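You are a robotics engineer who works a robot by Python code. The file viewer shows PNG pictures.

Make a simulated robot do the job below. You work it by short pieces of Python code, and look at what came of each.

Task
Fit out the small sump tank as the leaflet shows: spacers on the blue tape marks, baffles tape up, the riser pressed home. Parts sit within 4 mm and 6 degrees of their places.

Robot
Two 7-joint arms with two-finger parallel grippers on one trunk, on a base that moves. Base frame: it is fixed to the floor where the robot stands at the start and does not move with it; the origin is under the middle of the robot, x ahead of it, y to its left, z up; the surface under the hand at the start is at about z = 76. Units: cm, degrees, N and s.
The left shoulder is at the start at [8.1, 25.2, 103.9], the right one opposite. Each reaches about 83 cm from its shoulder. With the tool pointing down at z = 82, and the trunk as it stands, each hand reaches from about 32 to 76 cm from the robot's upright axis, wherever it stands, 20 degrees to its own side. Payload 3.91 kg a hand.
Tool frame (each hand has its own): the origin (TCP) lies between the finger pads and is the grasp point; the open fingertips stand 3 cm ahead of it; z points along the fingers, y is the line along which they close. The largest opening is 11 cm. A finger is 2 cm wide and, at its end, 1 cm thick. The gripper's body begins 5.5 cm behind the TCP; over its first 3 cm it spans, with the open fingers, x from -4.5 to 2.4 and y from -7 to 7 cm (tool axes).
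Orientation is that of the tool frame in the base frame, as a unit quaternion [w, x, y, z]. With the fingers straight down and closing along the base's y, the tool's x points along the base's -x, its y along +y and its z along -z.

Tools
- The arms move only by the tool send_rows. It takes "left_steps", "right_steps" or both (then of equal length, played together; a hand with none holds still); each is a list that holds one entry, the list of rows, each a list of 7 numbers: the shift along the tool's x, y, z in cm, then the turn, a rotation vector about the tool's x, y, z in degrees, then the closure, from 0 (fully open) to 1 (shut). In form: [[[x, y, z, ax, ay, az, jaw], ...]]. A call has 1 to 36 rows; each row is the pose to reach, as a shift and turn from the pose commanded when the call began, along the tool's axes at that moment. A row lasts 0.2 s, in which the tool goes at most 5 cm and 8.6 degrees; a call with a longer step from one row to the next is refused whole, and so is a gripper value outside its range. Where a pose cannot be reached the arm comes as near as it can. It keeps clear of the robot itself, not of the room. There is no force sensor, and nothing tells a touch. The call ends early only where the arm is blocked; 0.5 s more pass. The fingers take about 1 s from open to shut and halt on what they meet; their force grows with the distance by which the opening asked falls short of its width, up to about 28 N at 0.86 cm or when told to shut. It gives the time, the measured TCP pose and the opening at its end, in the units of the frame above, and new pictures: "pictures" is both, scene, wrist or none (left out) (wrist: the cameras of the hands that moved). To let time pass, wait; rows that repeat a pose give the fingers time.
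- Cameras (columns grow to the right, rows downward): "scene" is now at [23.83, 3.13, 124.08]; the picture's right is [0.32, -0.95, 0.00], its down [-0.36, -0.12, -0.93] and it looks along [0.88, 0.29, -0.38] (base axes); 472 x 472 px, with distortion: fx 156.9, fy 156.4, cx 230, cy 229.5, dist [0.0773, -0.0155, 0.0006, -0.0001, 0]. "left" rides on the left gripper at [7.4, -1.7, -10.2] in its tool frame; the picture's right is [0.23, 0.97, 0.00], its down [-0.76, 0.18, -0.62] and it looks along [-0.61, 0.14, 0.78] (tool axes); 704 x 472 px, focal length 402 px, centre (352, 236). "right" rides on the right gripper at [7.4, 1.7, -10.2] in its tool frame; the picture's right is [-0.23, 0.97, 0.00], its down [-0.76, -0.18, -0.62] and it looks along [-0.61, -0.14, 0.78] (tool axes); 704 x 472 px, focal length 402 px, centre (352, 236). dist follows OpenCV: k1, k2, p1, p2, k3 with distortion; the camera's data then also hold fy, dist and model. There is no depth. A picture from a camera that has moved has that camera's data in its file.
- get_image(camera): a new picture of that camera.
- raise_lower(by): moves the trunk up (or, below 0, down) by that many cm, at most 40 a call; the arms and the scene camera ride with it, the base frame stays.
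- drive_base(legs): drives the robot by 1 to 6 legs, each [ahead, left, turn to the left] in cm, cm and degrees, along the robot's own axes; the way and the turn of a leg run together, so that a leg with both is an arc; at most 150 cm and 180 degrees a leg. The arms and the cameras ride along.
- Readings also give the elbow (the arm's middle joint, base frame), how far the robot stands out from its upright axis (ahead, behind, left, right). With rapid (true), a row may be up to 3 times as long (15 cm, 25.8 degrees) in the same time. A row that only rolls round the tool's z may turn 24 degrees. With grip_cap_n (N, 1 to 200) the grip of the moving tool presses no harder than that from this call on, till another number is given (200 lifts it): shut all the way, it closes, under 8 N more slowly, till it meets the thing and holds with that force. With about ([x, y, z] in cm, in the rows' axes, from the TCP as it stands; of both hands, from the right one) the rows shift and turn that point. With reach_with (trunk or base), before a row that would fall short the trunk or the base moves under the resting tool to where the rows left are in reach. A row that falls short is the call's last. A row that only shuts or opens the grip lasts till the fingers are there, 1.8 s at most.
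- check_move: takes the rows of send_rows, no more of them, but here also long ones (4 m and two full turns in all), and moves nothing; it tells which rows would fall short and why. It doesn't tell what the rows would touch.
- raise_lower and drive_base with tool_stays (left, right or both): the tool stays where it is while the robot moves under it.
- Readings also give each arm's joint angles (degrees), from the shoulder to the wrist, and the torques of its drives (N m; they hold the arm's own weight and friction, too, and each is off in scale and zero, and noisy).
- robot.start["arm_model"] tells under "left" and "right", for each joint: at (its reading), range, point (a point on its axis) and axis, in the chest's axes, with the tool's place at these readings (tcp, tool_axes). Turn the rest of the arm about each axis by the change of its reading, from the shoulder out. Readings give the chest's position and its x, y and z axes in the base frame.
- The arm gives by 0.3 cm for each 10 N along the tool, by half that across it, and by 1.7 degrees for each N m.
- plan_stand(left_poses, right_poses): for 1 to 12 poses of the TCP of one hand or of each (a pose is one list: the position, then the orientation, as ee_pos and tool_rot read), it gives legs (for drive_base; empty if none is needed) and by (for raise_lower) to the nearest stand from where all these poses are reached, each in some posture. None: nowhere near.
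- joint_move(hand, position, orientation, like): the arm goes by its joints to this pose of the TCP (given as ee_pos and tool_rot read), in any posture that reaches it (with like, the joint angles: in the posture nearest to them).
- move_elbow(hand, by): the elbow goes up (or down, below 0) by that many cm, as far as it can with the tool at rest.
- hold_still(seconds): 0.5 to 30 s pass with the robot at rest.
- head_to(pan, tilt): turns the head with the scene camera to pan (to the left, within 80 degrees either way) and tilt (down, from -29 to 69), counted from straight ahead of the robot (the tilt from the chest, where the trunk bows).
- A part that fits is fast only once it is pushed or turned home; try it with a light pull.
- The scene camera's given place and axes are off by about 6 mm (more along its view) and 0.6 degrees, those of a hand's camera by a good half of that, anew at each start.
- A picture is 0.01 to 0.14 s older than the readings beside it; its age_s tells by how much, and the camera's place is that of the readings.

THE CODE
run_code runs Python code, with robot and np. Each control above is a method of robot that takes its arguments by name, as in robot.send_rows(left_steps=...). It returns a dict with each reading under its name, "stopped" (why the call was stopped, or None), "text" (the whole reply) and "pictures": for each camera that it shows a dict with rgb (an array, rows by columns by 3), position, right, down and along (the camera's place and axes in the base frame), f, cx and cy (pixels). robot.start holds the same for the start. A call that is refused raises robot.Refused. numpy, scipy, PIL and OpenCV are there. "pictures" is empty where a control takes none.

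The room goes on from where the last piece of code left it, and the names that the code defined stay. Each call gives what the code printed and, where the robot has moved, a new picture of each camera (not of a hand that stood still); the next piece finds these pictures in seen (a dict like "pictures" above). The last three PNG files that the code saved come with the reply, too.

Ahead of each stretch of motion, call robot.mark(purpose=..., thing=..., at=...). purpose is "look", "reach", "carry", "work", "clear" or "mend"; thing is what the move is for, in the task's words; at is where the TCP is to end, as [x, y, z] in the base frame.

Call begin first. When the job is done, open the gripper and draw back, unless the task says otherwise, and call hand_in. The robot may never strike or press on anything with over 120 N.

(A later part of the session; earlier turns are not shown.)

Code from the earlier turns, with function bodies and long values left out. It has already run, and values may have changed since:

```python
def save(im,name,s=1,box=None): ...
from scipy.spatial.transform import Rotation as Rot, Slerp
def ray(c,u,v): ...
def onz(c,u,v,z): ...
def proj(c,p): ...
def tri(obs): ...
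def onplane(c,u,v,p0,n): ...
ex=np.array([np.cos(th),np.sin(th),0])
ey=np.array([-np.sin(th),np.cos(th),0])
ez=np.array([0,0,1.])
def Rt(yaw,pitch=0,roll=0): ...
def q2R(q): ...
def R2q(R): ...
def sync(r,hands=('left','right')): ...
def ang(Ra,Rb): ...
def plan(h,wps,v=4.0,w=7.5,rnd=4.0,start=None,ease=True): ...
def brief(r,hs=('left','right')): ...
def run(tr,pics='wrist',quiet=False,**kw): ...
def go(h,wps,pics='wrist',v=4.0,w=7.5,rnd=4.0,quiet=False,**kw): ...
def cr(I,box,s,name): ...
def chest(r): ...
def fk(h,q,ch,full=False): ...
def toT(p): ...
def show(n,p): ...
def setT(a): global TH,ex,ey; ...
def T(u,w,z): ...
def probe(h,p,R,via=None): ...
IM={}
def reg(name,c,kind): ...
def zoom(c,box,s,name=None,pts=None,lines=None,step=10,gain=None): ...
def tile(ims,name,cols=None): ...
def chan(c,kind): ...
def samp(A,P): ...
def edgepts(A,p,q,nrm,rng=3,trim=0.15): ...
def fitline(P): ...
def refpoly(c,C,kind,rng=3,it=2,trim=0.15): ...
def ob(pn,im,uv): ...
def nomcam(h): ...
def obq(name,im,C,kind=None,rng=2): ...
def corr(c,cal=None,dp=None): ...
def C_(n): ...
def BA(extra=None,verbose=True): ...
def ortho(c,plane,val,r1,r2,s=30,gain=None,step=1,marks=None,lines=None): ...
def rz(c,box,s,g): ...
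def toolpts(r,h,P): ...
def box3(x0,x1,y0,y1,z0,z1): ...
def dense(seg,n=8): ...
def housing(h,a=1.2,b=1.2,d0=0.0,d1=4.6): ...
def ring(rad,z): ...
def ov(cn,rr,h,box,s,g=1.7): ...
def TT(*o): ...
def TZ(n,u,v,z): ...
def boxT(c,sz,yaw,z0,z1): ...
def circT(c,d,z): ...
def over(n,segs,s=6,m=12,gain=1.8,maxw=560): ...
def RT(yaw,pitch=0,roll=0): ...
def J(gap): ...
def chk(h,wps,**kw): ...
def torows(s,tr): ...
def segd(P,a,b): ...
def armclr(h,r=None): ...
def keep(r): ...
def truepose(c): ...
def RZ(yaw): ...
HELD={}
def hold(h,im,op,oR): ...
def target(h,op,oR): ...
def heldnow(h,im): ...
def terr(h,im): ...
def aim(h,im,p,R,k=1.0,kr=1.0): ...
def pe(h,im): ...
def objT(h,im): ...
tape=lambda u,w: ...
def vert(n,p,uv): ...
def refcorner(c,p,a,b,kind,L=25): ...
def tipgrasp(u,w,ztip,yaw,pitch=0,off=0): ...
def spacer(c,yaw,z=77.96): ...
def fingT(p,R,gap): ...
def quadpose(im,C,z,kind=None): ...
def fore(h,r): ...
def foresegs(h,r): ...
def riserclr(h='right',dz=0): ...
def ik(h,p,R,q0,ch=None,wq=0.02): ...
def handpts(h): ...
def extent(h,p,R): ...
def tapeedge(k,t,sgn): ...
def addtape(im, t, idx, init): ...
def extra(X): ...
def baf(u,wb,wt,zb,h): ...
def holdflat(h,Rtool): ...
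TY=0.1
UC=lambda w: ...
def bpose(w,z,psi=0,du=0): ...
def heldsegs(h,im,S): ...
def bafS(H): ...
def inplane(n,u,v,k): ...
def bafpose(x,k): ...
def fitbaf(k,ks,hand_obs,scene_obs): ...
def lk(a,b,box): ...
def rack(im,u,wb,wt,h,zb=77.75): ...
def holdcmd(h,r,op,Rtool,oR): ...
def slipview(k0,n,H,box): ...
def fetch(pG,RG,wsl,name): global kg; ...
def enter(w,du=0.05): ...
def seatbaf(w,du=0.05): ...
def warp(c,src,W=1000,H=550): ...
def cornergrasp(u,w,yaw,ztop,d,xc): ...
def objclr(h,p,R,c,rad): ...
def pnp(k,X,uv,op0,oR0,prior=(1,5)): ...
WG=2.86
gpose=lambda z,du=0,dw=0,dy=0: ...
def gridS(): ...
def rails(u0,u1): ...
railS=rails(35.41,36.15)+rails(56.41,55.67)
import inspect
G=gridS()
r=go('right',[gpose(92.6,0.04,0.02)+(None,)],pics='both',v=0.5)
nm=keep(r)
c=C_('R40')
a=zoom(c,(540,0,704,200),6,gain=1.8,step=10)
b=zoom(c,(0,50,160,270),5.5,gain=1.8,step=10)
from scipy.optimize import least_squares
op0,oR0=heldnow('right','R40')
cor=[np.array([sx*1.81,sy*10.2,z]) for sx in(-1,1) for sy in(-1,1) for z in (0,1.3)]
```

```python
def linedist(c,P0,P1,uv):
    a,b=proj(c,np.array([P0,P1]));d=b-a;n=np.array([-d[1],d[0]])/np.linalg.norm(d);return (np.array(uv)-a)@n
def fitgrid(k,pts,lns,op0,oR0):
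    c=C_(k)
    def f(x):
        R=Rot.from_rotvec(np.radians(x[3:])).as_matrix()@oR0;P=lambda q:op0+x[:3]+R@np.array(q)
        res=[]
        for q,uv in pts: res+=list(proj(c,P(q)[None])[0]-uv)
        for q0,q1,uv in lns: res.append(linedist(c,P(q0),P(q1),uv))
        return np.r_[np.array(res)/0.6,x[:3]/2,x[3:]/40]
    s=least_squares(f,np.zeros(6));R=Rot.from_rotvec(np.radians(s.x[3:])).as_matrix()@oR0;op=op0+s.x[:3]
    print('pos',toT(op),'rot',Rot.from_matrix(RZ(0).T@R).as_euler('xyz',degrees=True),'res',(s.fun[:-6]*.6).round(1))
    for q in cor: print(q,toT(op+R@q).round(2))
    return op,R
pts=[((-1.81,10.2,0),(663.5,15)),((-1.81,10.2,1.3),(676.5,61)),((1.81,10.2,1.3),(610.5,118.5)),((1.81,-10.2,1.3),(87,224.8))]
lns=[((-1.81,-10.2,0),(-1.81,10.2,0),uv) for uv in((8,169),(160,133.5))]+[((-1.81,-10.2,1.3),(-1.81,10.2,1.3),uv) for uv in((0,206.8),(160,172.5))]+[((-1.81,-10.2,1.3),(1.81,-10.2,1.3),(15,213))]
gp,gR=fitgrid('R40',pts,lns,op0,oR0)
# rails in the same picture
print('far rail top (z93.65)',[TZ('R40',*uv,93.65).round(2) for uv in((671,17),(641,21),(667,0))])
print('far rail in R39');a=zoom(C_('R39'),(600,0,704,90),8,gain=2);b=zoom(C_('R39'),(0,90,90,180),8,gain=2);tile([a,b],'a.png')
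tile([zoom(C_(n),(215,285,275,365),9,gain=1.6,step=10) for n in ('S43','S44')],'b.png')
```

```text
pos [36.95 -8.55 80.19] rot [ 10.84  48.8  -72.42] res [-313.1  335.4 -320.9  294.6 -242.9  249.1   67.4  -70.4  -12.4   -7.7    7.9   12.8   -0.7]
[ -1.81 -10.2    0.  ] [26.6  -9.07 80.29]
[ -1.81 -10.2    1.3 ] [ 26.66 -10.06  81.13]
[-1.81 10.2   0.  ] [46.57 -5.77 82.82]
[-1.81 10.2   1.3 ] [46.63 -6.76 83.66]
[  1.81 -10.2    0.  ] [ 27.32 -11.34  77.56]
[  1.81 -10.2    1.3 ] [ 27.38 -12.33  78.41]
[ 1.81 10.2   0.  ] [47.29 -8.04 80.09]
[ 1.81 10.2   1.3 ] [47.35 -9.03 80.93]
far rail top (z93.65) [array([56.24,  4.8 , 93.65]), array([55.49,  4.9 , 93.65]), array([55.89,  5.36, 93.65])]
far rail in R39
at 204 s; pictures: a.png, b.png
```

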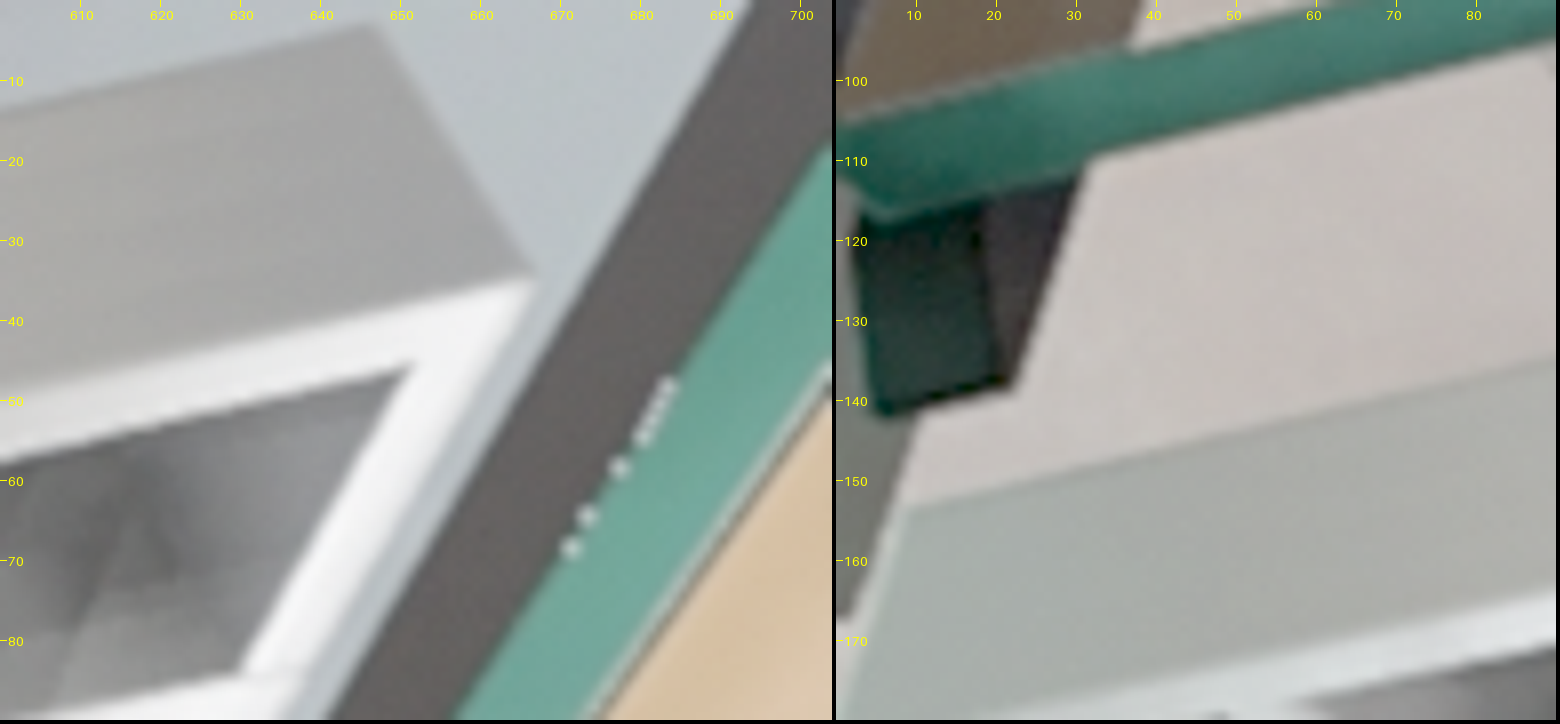

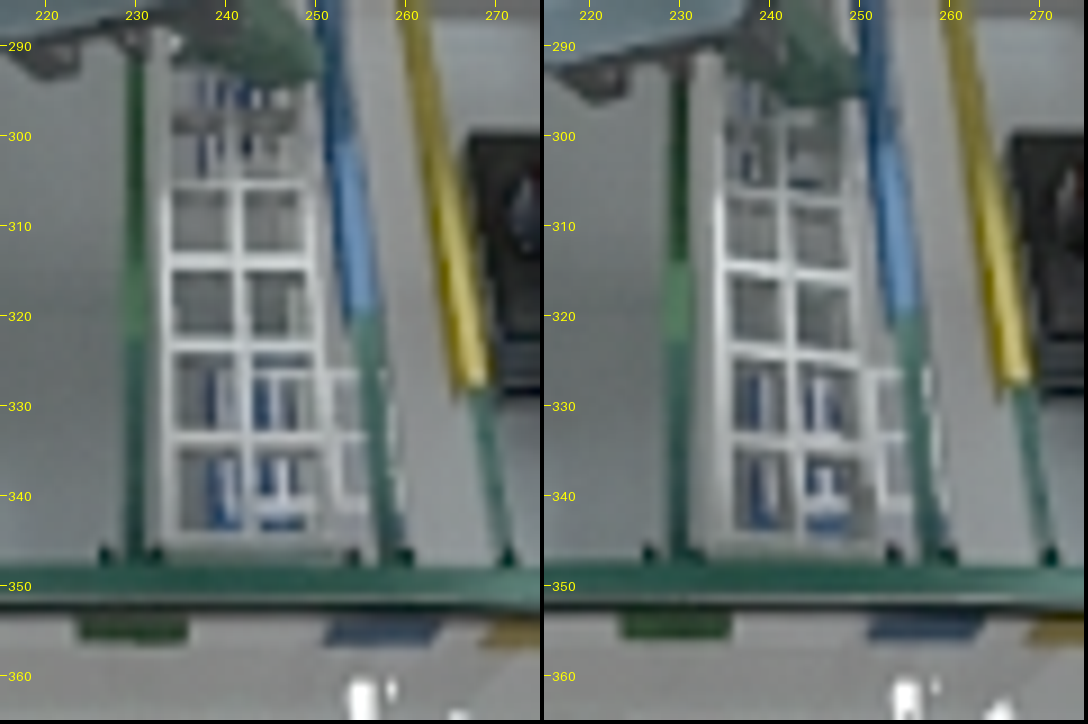

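```python
def fitgrid(k,pts,lns,op0,oR0):
    c=C_(k)
    def f(x):
        R=Rot.from_rotvec(np.radians(x[3:])).as_matrix()@oR0;P=lambda q:op0+x[:3]+R@np.array(q)
        res=[]
        for q,uv in pts: res+=list(np.ravel(proj(c,P(q)[None]))-uv)
        for q0,q1,uv in lns: res.append(linedist(c,P(q0),P(q1),uv))
        return np.r_[np.array(res)/0.6,x[:3]/2,x[3:]/40]
    s=least_squares(f,np.zeros(6));R=Rot.from_rotvec(np.radians(s.x[3:])).as_matrix()@oR0;op=op0+s.x[:3]
    print('pos',toT(op),'rot',Rot.from_matrix(RZ(0).T@R).as_euler('xyz',degrees=True),'res',(s.fun[:-6]*.6).round(1))
    for q in cor: print(q,toT(op+R@q).round(2))
    return op,R
gp,gR=fitgrid('R40',pts,lns,op0,oR0)
print('near rail R39',[TZ('R39',*uv,93.65).round(2) for uv in((4.5,142),(22.5,139),(19,124),(1.5,127))])
print('near rail R39 z=93.4',[TZ('R39',*uv,93.4).round(2) for uv in((4.5,142),(22.5,139),(19,124),(1.5,127))])
p,R=truepose(IM['R40']);print('tcp',toT(p));
for sx in(-1,1): print('tip corner',sx,toT(p+R@np.array([sx*1.0,0,3])).round(2))
```

```text
pos [45.9   3.06 92.97] rot [  0.05  17.61 -89.85] res [-0.4 -0.2  0.2 -0.   0.2  0.3 -0.2  0.1  0.8  0.8 -1.4 -0.9  0.8]
[ -1.81 -10.2    0.  ] [35.7   4.76 93.51]
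[ -1.81 -10.2    1.3 ] [35.7   4.37 94.75]
[-1.81 10.2   0.  ] [56.1   4.81 93.53]
[-1.81 10.2   1.3 ] [56.1   4.41 94.76]
[  1.81 -10.2    0.  ] [35.71  1.31 92.41]
[  1.81 -10.2    1.3 ] [35.71  0.92 93.65]
[ 1.81 10.2   0.  ] [56.11  1.36 92.43]
[ 1.81 10.2   1.3 ] [56.11  0.96 93.67]
near rail R39 [array([35.42,  4.96, 93.65]), array([36.09,  4.9 , 93.65]), array([36.63,  5.52, 93.65]), array([36.01,  5.57, 93.65])]
near rail R39 z=93.4 [array([35.1 ,  4.75, 93.4 ]), array([35.78,  4.69, 93.4 ]), array([36.33,  5.32, 93.4 ]), array([35.69,  5.37, 93.4 ])]
tcp [47.62  2.76 96.73]
tip corner -1 [47.63  0.55 94.47]
tip corner 1 [47.63  2.35 93.6 ]
at 204 s; pictures: none, as the robot has not moved
```

```python
for n in ('S40','S41','S42','S43','S44'):
    a=IM[n]['rgb'].astype(float).mean(2)
    print(n,'cols 224..262 row346',a[346,224:263].round().astype(int).tolist())
tile([zoom(C_(n),(222,336,266,352),32,gain=1.6,step=5) for n in ('S41','S43','S44')],'b.png',cols=1)
print('blue top edge',[TZ('R40',*uv,95.0).round(2) for uv in((625.3,158),(88.7,258),(621,165.5),(95,262.5))])
print('green top edge',[TZ('R40',*uv,92.7).round(2) for uv in((0,131.5),(94,108.5),(0,146),(104,119.5))])
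print([ (j['range']) for j in robot.start['arm_model']['right']['joints']] if 'joints' in robot.start['arm_model']['right'] else robot.start['arm_model']['right'])
```

```text
S40 cols 224..262 row346 [90, 84, 8, 25, 55, 26, 24, 23, 6, 59, 81, 77, 72, 69, 66, 66, 63, 62, 66, 66, 66, 66, 68, 65, 60, 103, 102, 104, 106, 46, 21, 85, 92, 25, 16, 11, 12, 89, 111]
S41 cols 224..262 row346 [89, 94, 11, 37, 55, 26, 22, 22, 7, 60, 80, 74, 71, 70, 65, 64, 63, 65, 66, 66, 65, 65, 65, 63, 58, 103, 102, 105, 102, 23, 21, 84, 79, 27, 24, 11, 20, 95, 111]
S42 cols 224..262 row346 [79, 73, 13, 53, 54, 13, 8, 23, 6, 52, 72, 70, 70, 70, 69, 68, 68, 70, 72, 75, 73, 72, 72, 69, 63, 107, 105, 106, 108, 47, 20, 79, 91, 26, 21, 9, 11, 88, 111]
S43 cols 224..262 row346 [80, 79, 10, 32, 46, 19, 15, 22, 8, 40, 53, 54, 53, 55, 53, 57, 58, 57, 57, 60, 63, 64, 63, 61, 57, 57, 57, 54, 67, 40, 20, 84, 93, 30, 24, 13, 12, 89, 111]
S44 cols 224..262 row346 [80, 74, 8, 29, 51, 20, 16, 15, 27, 61, 61, 63, 58, 61, 61, 56, 60, 61, 60, 64, 64, 65, 72, 76, 74, 70, 71, 77, 81, 10, 31, 91, 68, 24, 22, 10, 21, 95, 111]
blue top edge [array([56.27,  0.46, 95.  ]), array([35.73,  0.52, 95.  ]), array([56.31,  0.01, 95.  ]), array([35.61,  0.05, 95.  ])]
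green top edge [array([36.51,  5.56, 92.7 ]), array([39.93,  5.54, 92.7 ]), array([35.88,  5.01, 92.7 ]), array([39.86,  5.06, 92.7 ])]
{'at': [150.26, 0.24, -64.14, 85.54, -62.65, 115.16, -82.3], 'range': [[-66.0, 170.0], [-23.0, 147.0], [-147.0, 147.0], [2.0, 144.0], [-164.0, 164.0], [-115.0, 115.0], [-172.0, 172.0]], 'point': [[2.0, -18.2, 0.0], [2.0, -25.2, 0.0], [6.95, -25.24, 8.67], [17.38, -22.64, 29.56], [15.63, -14.05, 34.92], [8.59, 4.69, 40.9], [11.64, 4.69, 36.32]], 'axis': [[0.0, -1.0, 0.0], [0.8683, 0.0, -0.496], [0.496, -0.0042, 0.8683], [-0.7823, -0.4362, 0.4448], [-0.3372, 0.8968, 0.2864], [-0.8246, -0.1346, -0.5494], [0.5545, 0.0002, -0.8322]], 'slides': [False, False, False, False, False, False, False], 'tcp': [19.12, 4.69, 25.09], 'tool_axes': [[-0.8322, -0.0006, -0.5545], [-0.0006, 1.0, -0.0002], [0.5545, 0.0002, -0.8322]]}
at 204 s; pictures: b.png
```

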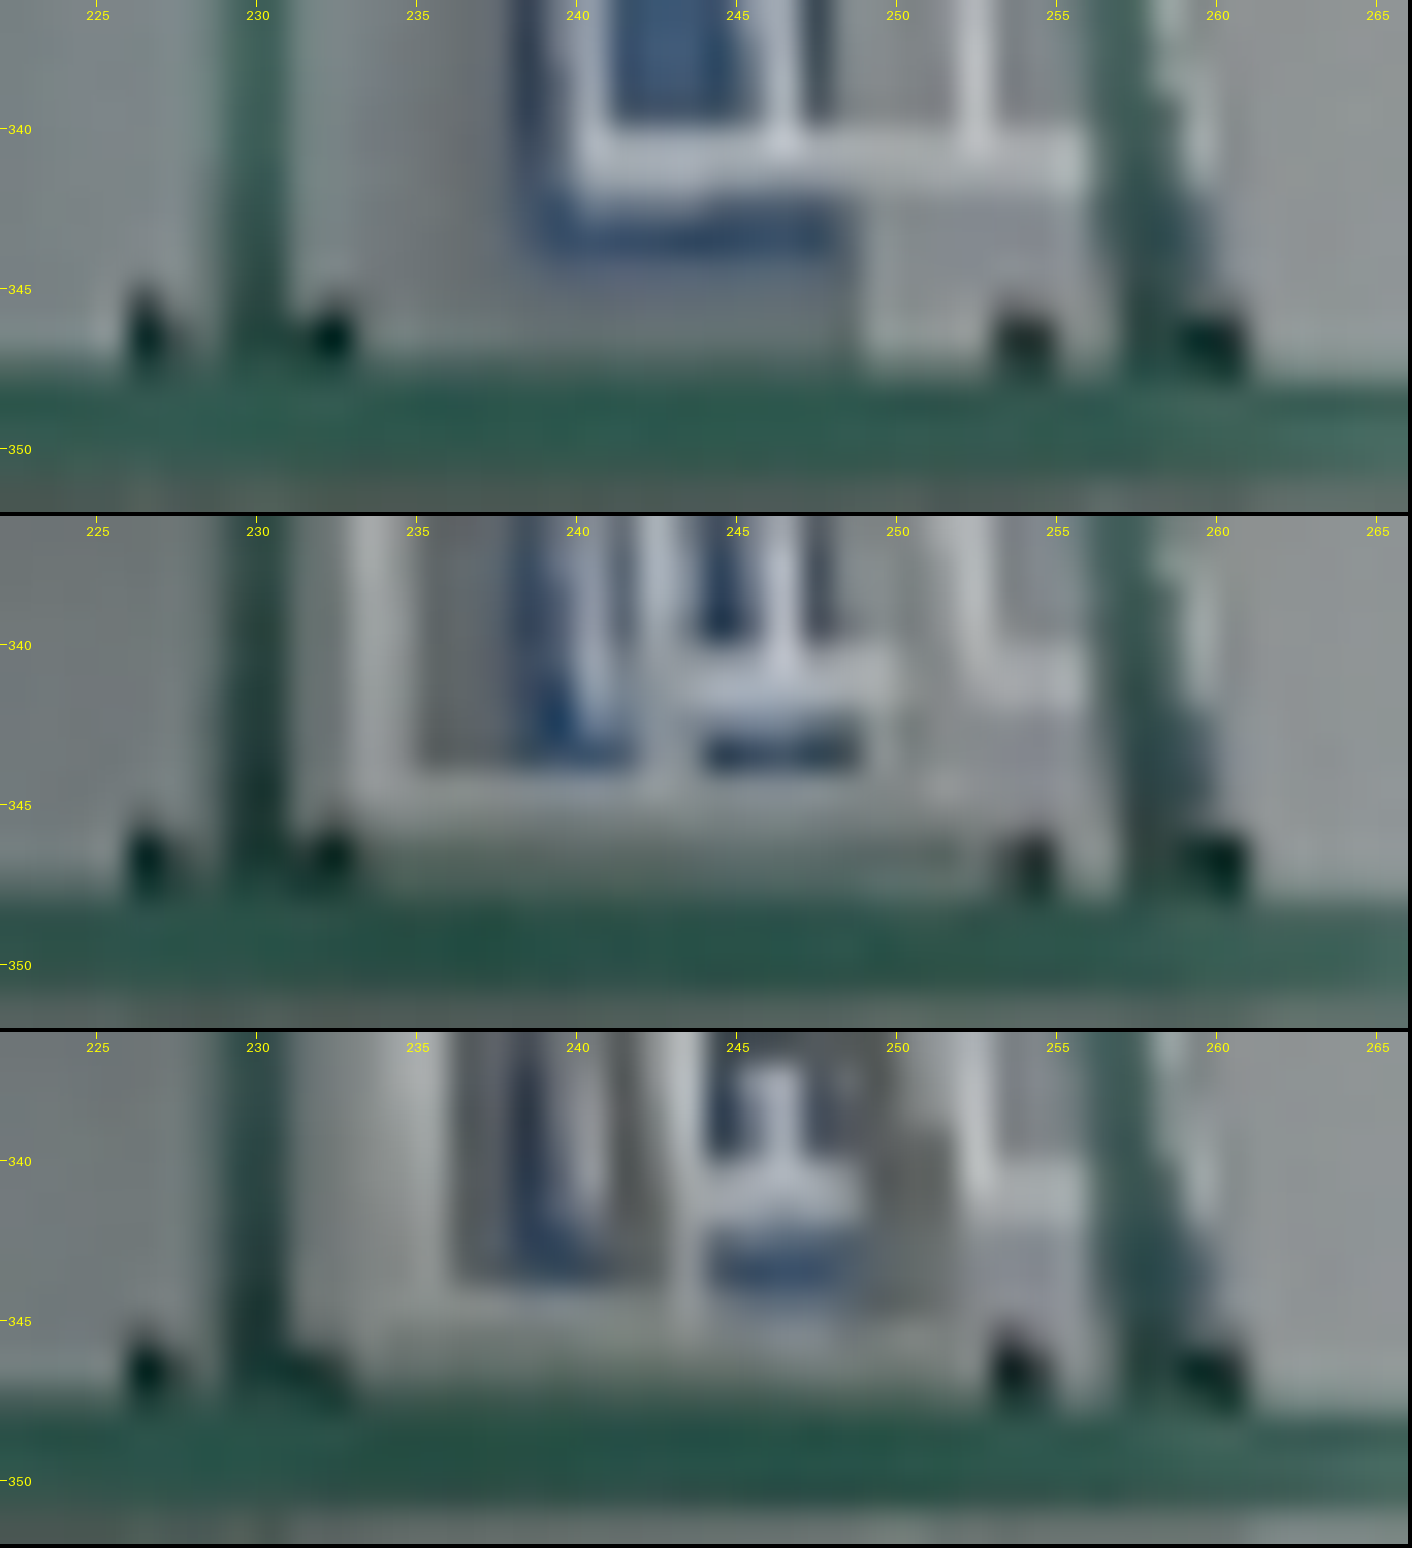

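```python
print('rails',[TZ('S43',x,346.5,93.55).round(2) for x in (226,227.5,231.3,233.2,253.1,255,258.8,261)])
print('green',[TZ('S43',x,340,92.7).round(2) for x in (229.0,231.2)],'blue',[TZ('S43',x,346,95).round(2) for x in (256.9,259.2)])
print('grid top S43',[TZ('S43',x,344.5,95.35).round(2) for x in (232.9,242.9,252.8)])
for n in ('S41','S43','S44'):
    a=IM[n]['rgb'].astype(float).mean(2)
    for row in (333,338,344,345,347): print(n,row,a[row,228:261].round().astype(int).tolist())
HELD_old=HELD['right']
hold('right','R40',gp,gR)
def gpose2(z,tilt,du=0,dw=0):
    oR=RZ(-90+TY)@Rot.from_euler('y',tilt,degrees=True).as_matrix()
    # position given for the grid's mid point (0.65 above its bottom)
    return target('right',T(UC(WG)+du,WG+dw,z+0.65)-oR[:,2]*0.65,oR)
print(Rot.from_matrix(RZ(0).T@gR).as_euler('xyz',degrees=True),Rot.from_matrix(RZ(0).T@RZ(-90+TY)@Rot.from_euler('y',17.6,degrees=True).as_matrix()).as_euler('xyz',degrees=True))
for tl in (0,4,8):
    chk('right',[gpose2(93.9,tl)+(None,),gpose2(89.0,tl)+(None,)])
    p,R=gpose2(89.0,tl);Pw=p+handpts('right')@R.T;Q=np.c_[Pw@ex,Pw@ey,Pw[:,2]]
    print(tl,'TCP',toT(p),'clear blue2',np.hypot(np.maximum(18.99-Q[:,1],0),np.maximum(Q[:,2]-95,0)).min().round(2),Q.min(0),Q.max(0))
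```

```text
rails [array([35.88,  6.22, 93.55]), array([35.88,  5.93, 93.55]), array([35.88,  5.21, 93.55]), array([35.88,  4.85, 93.55]), array([35.92,  1.07, 93.55]), array([35.92,  0.71, 93.55]), array([35.93, -0.01, 93.55]), array([35.94, -0.43, 93.55])]
green [array([37.03,  5.66, 92.7 ]), array([37.03,  5.22, 92.7 ])] blue [array([35.75,  0.54, 95.  ]), array([35.75,  0.12, 95.  ])]
grid top S43 [array([35.86,  4.93, 95.35]), array([35.87,  3.11, 95.35]), array([35.89,  1.3 , 95.35])]
S41 333 [79, 49, 45, 80, 89, 86, 80, 70, 65, 61, 26, 78, 137, 136, 141, 140, 138, 147, 152, 136, 144, 139, 140, 138, 150, 144, 149, 83, 48, 54, 120, 88, 103]
S41 338 [79, 49, 44, 78, 87, 82, 77, 72, 66, 61, 30, 62, 120, 44, 48, 48, 36, 72, 141, 44, 87, 95, 89, 92, 159, 85, 90, 81, 48, 48, 96, 115, 101]
S41 344 [68, 35, 30, 77, 85, 77, 74, 70, 66, 63, 60, 54, 57, 58, 58, 58, 56, 58, 59, 56, 57, 100, 96, 96, 97, 100, 98, 101, 66, 33, 35, 54, 93]
S41 345 [66, 30, 27, 62, 45, 65, 77, 71, 68, 67, 64, 63, 61, 63, 65, 64, 65, 65, 66, 63, 64, 101, 96, 102, 104, 67, 76, 99, 76, 28, 31, 50, 63]
S41 347 [42, 30, 31, 26, 24, 42, 49, 46, 46, 45, 46, 45, 45, 47, 47, 47, 45, 45, 47, 46, 44, 65, 65, 66, 62, 28, 23, 58, 55, 28, 28, 21, 19]
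S43 333 [57, 32, 28, 56, 75, 137, 143, 148, 152, 153, 150, 151, 150, 144, 154, 145, 154, 154, 155, 157, 156, 154, 151, 136, 140, 134, 142, 97, 47, 53, 118, 85, 102]
S43 338 [61, 32, 27, 62, 73, 121, 102, 60, 60, 55, 36, 57, 109, 64, 138, 94, 31, 73, 148, 45, 85, 96, 84, 109, 151, 89, 92, 92, 52, 37, 59, 115, 99]
S43 344 [55, 21, 17, 63, 75, 107, 103, 93, 95, 92, 91, 93, 97, 96, 111, 100, 88, 93, 93, 94, 88, 91, 92, 109, 101, 98, 98, 104, 74, 29, 29, 42, 90]
S43 345 [56, 21, 18, 56, 46, 74, 85, 82, 79, 78, 76, 75, 79, 80, 82, 86, 82, 84, 86, 81, 78, 80, 79, 82, 86, 86, 77, 98, 82, 28, 29, 45, 77]
S43 347 [34, 23, 23, 18, 17, 31, 44, 43, 43, 43, 45, 44, 45, 46, 45, 47, 49, 50, 51, 50, 51, 58, 59, 59, 58, 32, 17, 60, 73, 29, 26, 21, 15]
S44 333 [54, 32, 34, 61, 85, 96, 130, 136, 123, 125, 119, 120, 110, 103, 137, 145, 137, 146, 150, 134, 75, 72, 113, 141, 142, 139, 145, 78, 42, 51, 133, 87, 102]
S44 338 [55, 32, 31, 64, 79, 96, 116, 123, 47, 49, 24, 69, 102, 48, 86, 148, 31, 75, 130, 44, 47, 49, 79, 104, 156, 86, 90, 76, 44, 43, 89, 104, 103]
S44 344 [55, 21, 19, 66, 75, 88, 94, 97, 92, 91, 83, 87, 83, 80, 79, 104, 77, 66, 66, 66, 59, 53, 59, 71, 91, 97, 99, 103, 55, 30, 32, 54, 94]
S44 345 [54, 20, 19, 51, 60, 82, 75, 77, 73, 73, 74, 75, 82, 83, 82, 92, 82, 81, 91, 89, 74, 76, 85, 83, 87, 47, 78, 103, 68, 26, 27, 47, 63]
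S44 347 [37, 26, 26, 22, 19, 34, 38, 37, 36, 37, 38, 36, 38, 40, 39, 39, 40, 40, 42, 45, 46, 45, 45, 51, 51, 20, 28, 64, 54, 30, 32, 23, 18]
in hand [ 1.92 -1.72  3.24]
[  0.05  17.61 -89.85] [  0.   17.6 -89.9]
right 5 every row is in reach
0 TCP [47.63  3.71 92.67] clear blue2 0.09 [41.8   4.24 93.63] [ 53.42  18.9  103.38]
right 4 every row is in reach
4 TCP [47.63  3.5  92.73] clear blue2 0.44 [41.8   3.53 94.57] [ 53.42  18.56 103.69]
right 4 every row is in reach
8 TCP [47.63  3.28 92.76] clear blue2 1.45 [41.8   2.82 95.48] [ 53.42  18.14 103.92]
at 204 s; pictures: scene
```

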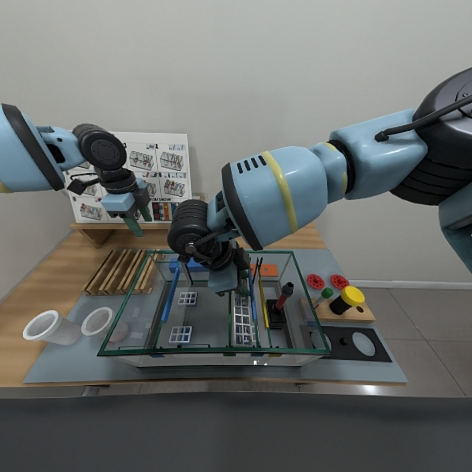

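```python
p,R=gpose2(93.65,4,0.04,-0.17);robot.mark(purpose='mend',thing='long grid',at=[float(x) for x in p])
r=go('right',[(p,R,None)],pics='both',v=0.5,w=3);nm=keep(r);print(nm);armclr('right')
objT('right',nm[1]);c=C_(nm[1])
a=zoom(c,(0,0,704,330),2,lines=[proj(c,x) for x in heldsegs('right',nm[1],G)],gain=1.6,step=50);a.save('a.png')
tile([zoom(C_(n),(222,326,266,352),28,gain=1.6,step=5) for n in (nm[0],)],'b.png',cols=1)
```

```text
right pos [43.13 20.61 97.24] err [-0.    0.04 -0.14] ang 0.04 gap 3.49 q [139.8, -8.0, -114.1, 96.4, -65.0, 101.7, 3.6] tq [15.08, 4.83, 6.44, -2.18, 0.02, 0.78, -0.08] elb [48.37, 5.54, 125.37]
t 205.6 stopped None chest [11.55, 10.28, 114.51]
pictures ['S45', 'R41']
['S45', 'R41']
 arm: elbow [ 47. -12. 125.] wrist [ 48.  15. 112.] forearm axis to rim 18.8 TCP [47.68  3.37 97.24]
held at [45.97  2.74 93.49] rot [ -0.01   4.09 -89.87]
at 206 s; pictures: scene, right, a.png, b.png
```

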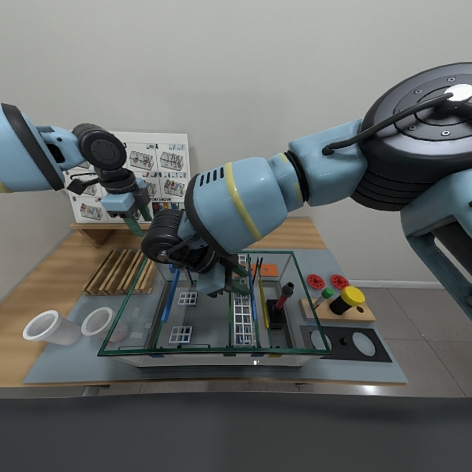

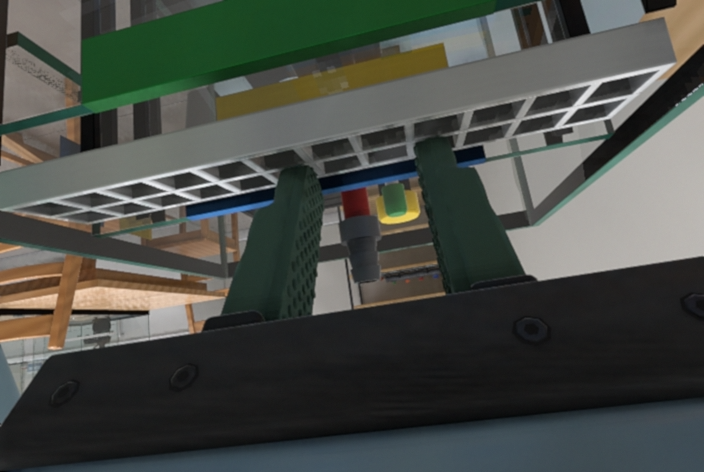

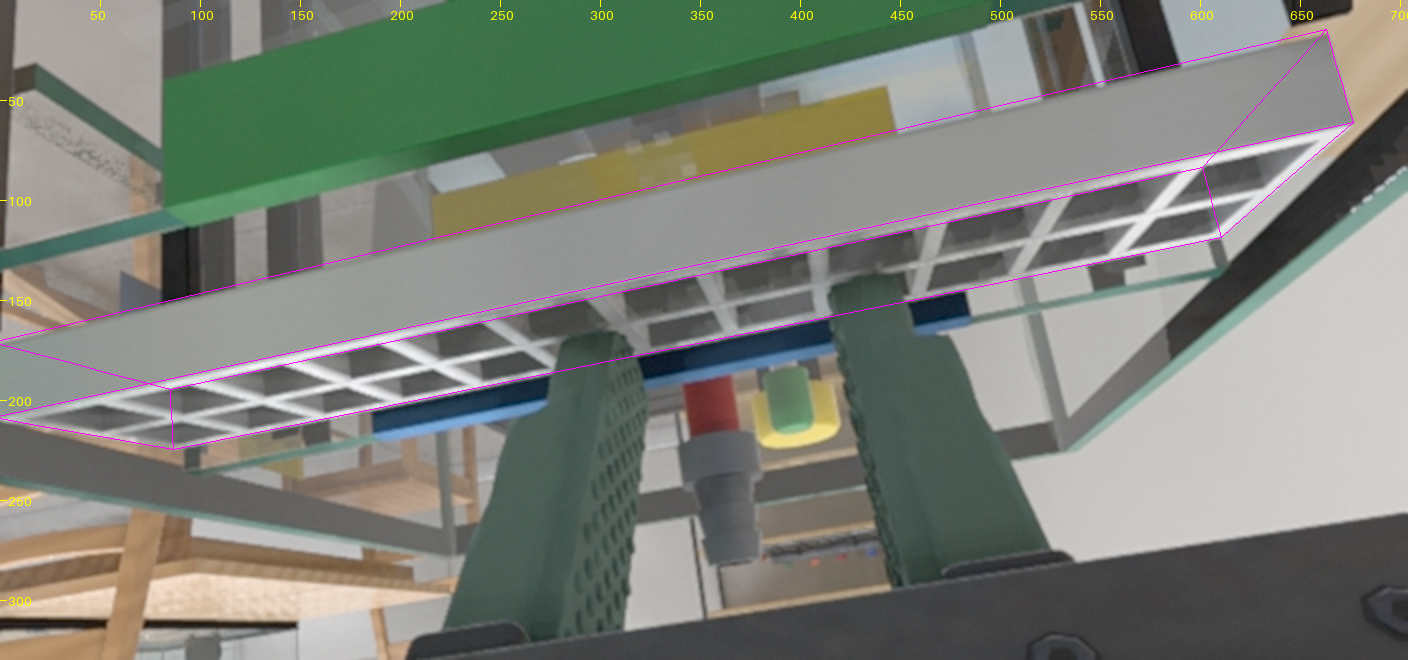

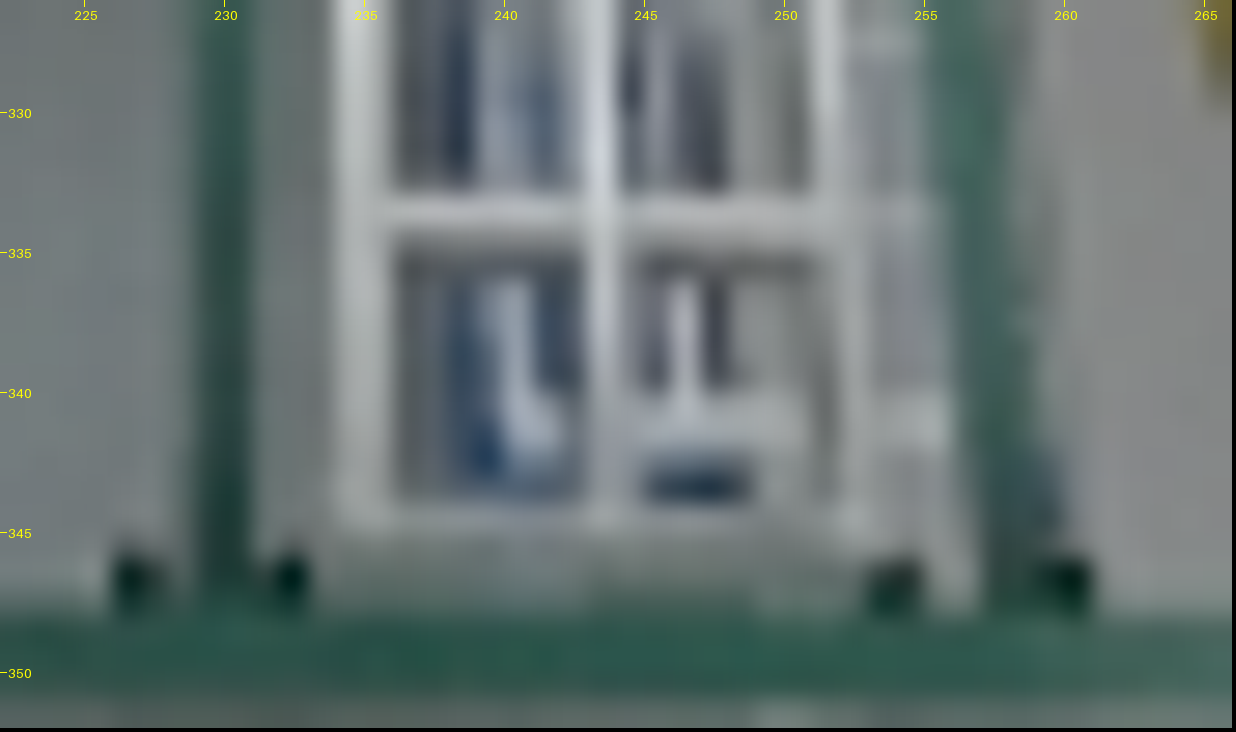

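```python
p,R=gpose2(89.4,2,0.0,-0.15);robot.mark(purpose='carry',thing='long grid',at=[float(x) for x in p])
r=go('right',[gpose2(93.15,2,0.0,-0.16)+(None,)],pics='both',v=0.3,w=2);nm=keep(r);print(nm)
objT('right',nm[1]);c=C_(nm[1])
a=zoom(c,(0,0,704,330),2,lines=[proj(c,x) for x in heldsegs('right',nm[1],G)],gain=1.6,step=50);a.save('a.png')
tile([zoom(C_(n),(222,326,266,352),28,gain=1.6,step=5) for n in (nm[0],)],'b.png',cols=1)
def camclr(p,R):
    Pw=p+np.concatenate([dense(s,30) for s in housing('right',d1=2.45)])@R.T;Q=np.c_[Pw@ex,Pw@ey,Pw[:,2]]
    d=np.where((Q[:,1]>18.99)&(Q[:,2]<95),-np.minimum(Q[:,1]-18.99,95-Q[:,2]),np.hypot(np.maximum(18.99-Q[:,1],0),np.maximum(Q[:,2]-95,0)));return d.min().round(2),Q[d.argmin()]
for z in (91,90.5,90,89.6,89.3,89.0): print(z,[camclr(*gpose2(z,t,0,-0.15)) for t in (2,4)])
```

```text
right pos [42.93 20.55 96.73] err [-0.12 -0.11 -0.12] ang 0.11 gap 3.49 q [139.3, -9.4, -115.0, 95.3, -64.9, 102.7, 3.6] tq [15.52, 4.82, 6.63, -1.85, -0.07, 0.72, -0.08] elb [48.06, 6.3, 124.63]
t 206.2 stopped None chest [11.55, 10.28, 114.51]
pictures ['S46', 'R42']
['S46', 'R42']
held at [45.81  2.64 93.07] rot [  0.07   2.13 -90.01]
91 [(np.float64(1.59), array([48.68, 18.59, 96.54])), (np.float64(2.17), array([48.68, 18.41, 97.09]))]
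90.5 [(np.float64(1.11), array([48.68, 18.59, 96.04])), (np.float64(1.69), array([48.68, 18.41, 96.59]))]
90 [(np.float64(0.67), array([48.68, 18.59, 95.54])), (np.float64(1.24), array([48.68, 18.41, 96.09]))]
89.6 [(np.float64(0.43), array([48.68, 18.59, 95.14])), (np.float64(0.9), array([48.68, 18.41, 95.69]))]
89.3 [(np.float64(0.4), array([48.68, 18.59, 94.84])), (np.float64(0.7), array([48.68, 18.41, 95.39]))]
89.0 [(np.float64(0.4), array([48.68, 18.59, 94.54])), (np.float64(0.59), array([48.68, 18.41, 95.09]))]
at 206 s; pictures: scene, right, a.png, b.png
```

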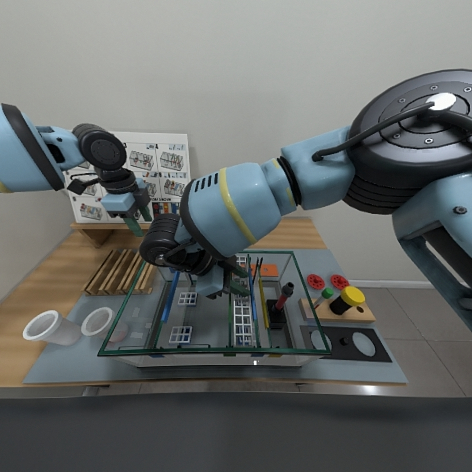

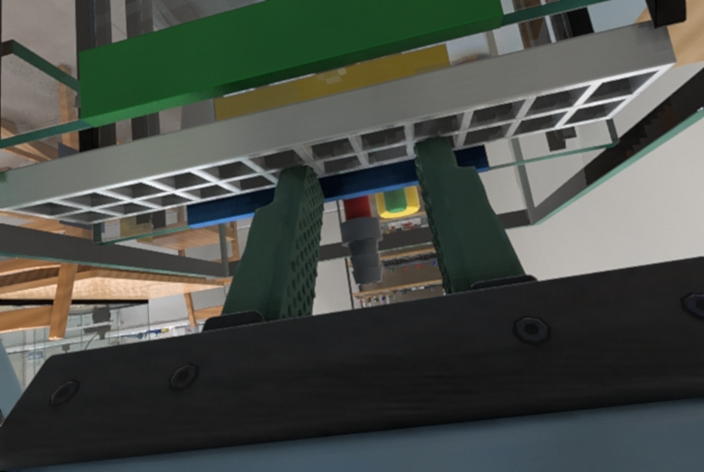

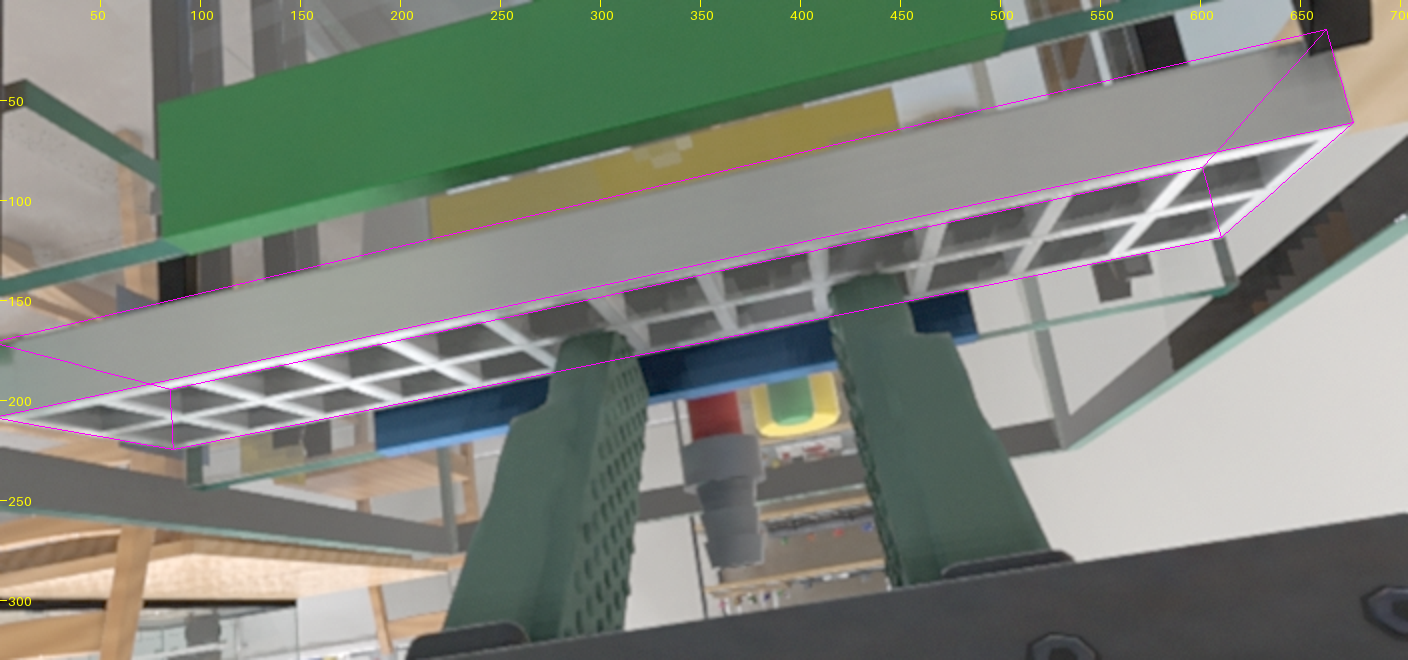

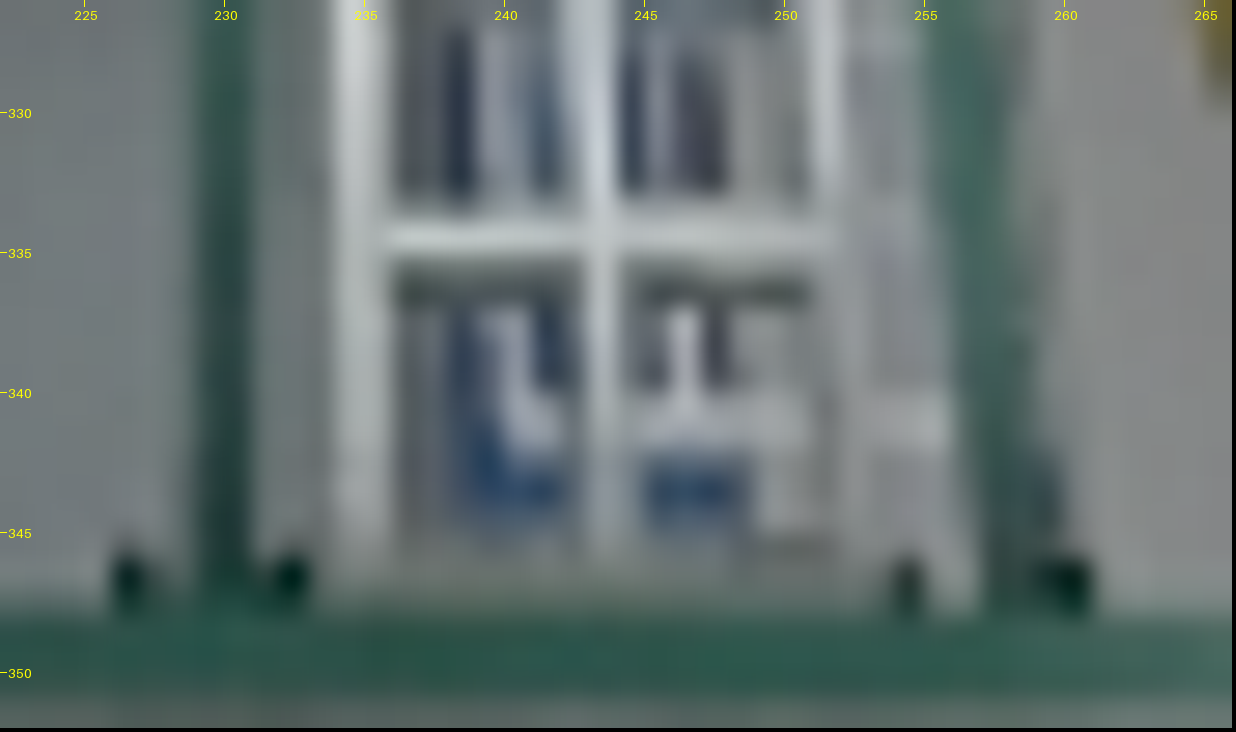

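```python
r=go('right',[gpose2(91.5,2,0.04,-0.12)+(None,),gpose2(89.6,3.5,0.04,-0.12)+(None,)],pics='both',v=0.5,w=2,rnd=0.5);nm=keep(r);print(nm);armclr('right')
objT('right',nm[1]);c=C_(nm[1])
a=zoom(c,(0,0,704,330),2,lines=[proj(c,x) for x in heldsegs('right',nm[1],G)],gain=1.6,step=50);a.save('a.png')
tile([zoom(C_(n),(190,270,280,375),9,gain=1.6,step=10) for n in (nm[0],)],'b.png',cols=1)
```

```text
right pos [43.03 20.59 93.38] err [-0.08 -0.05  0.06] ang 0.13 gap 3.49 q [136.4, -10.1, -117.9, 95.4, -67.3, 98.3, 4.5] tq [15.21, 4.0, 6.16, -1.5, -0.07, 0.61, -0.04] elb [48.05, 6.84, 122.93]
t 208.5 stopped None chest [11.56, 10.26, 114.48]
pictures ['S47', 'R43']
['S47', 'R43']
 arm: elbow [ 47. -11. 123.] wrist [ 48.  16. 108.] forearm axis to rim 15.5 TCP [47.58  3.39 93.38]
held at [45.88  2.78 89.55] rot [  0.07   3.9  -89.98]
at 208 s; pictures: scene, right, a.png, b.png
```

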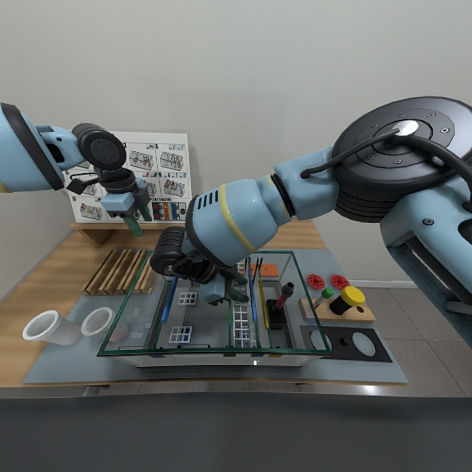

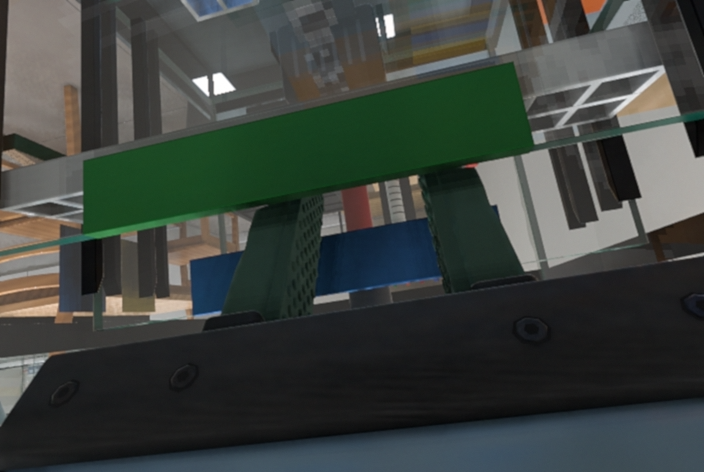

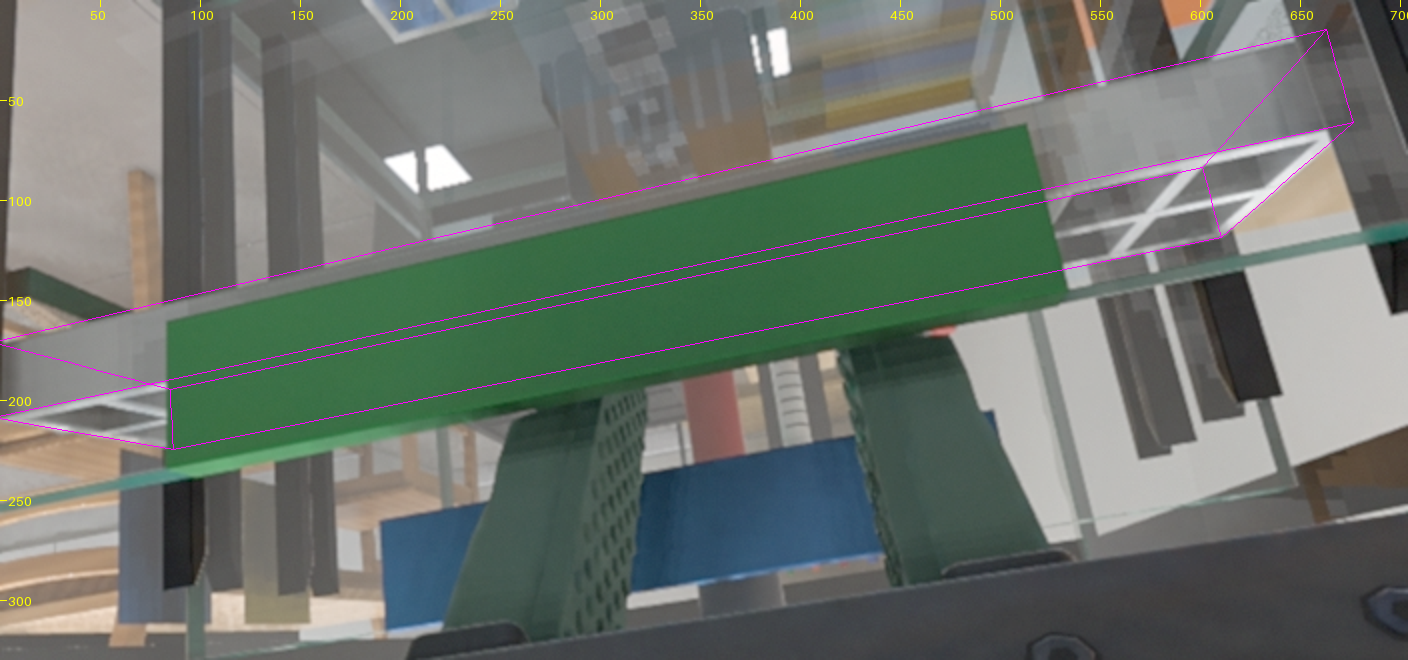

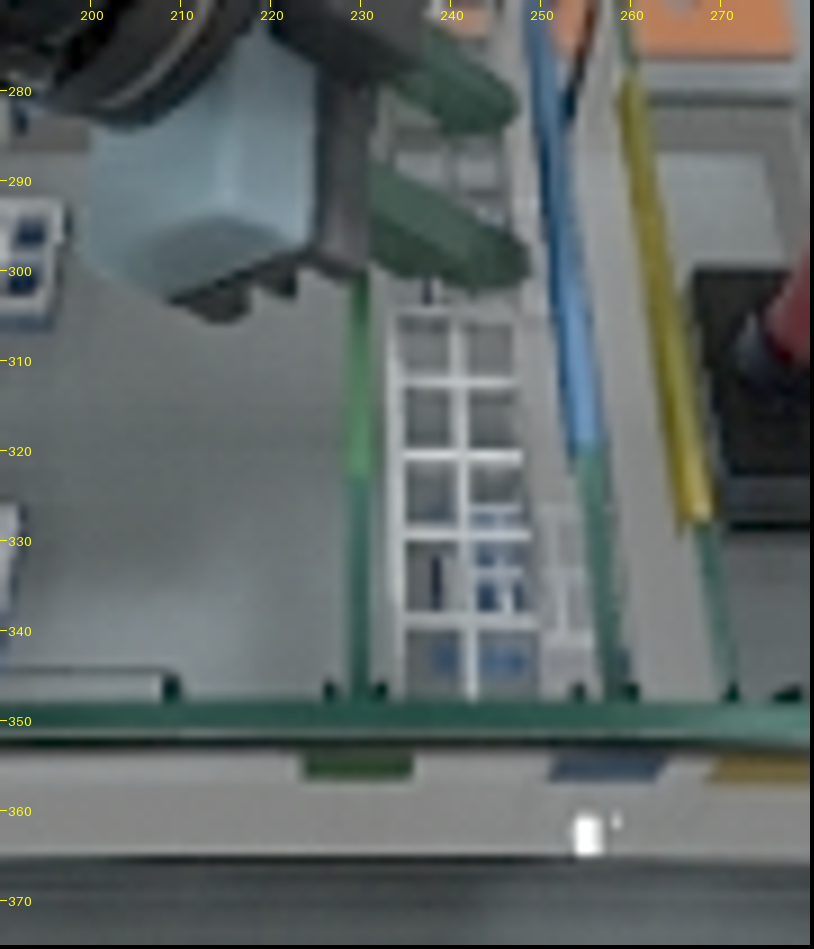

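```python
c=C_('R43')
led=[dense(np.array([T(u0,4.8,89.0),T(u1,4.8,89.0),T(u1,1.0,89.0)]),4) for u0,u1 in((35.4,36.5),(56.4,55.3))]
a=zoom(c,(0,110,110,240),7,lines=[proj(c,x) for x in led],gain=2,step=10);b=zoom(c,(580,0,704,130),7,lines=[proj(c,x) for x in led],gain=2,step=10)
tile([a,b],'a.png')
```

```text
at 208 s; pictures: a.png
```

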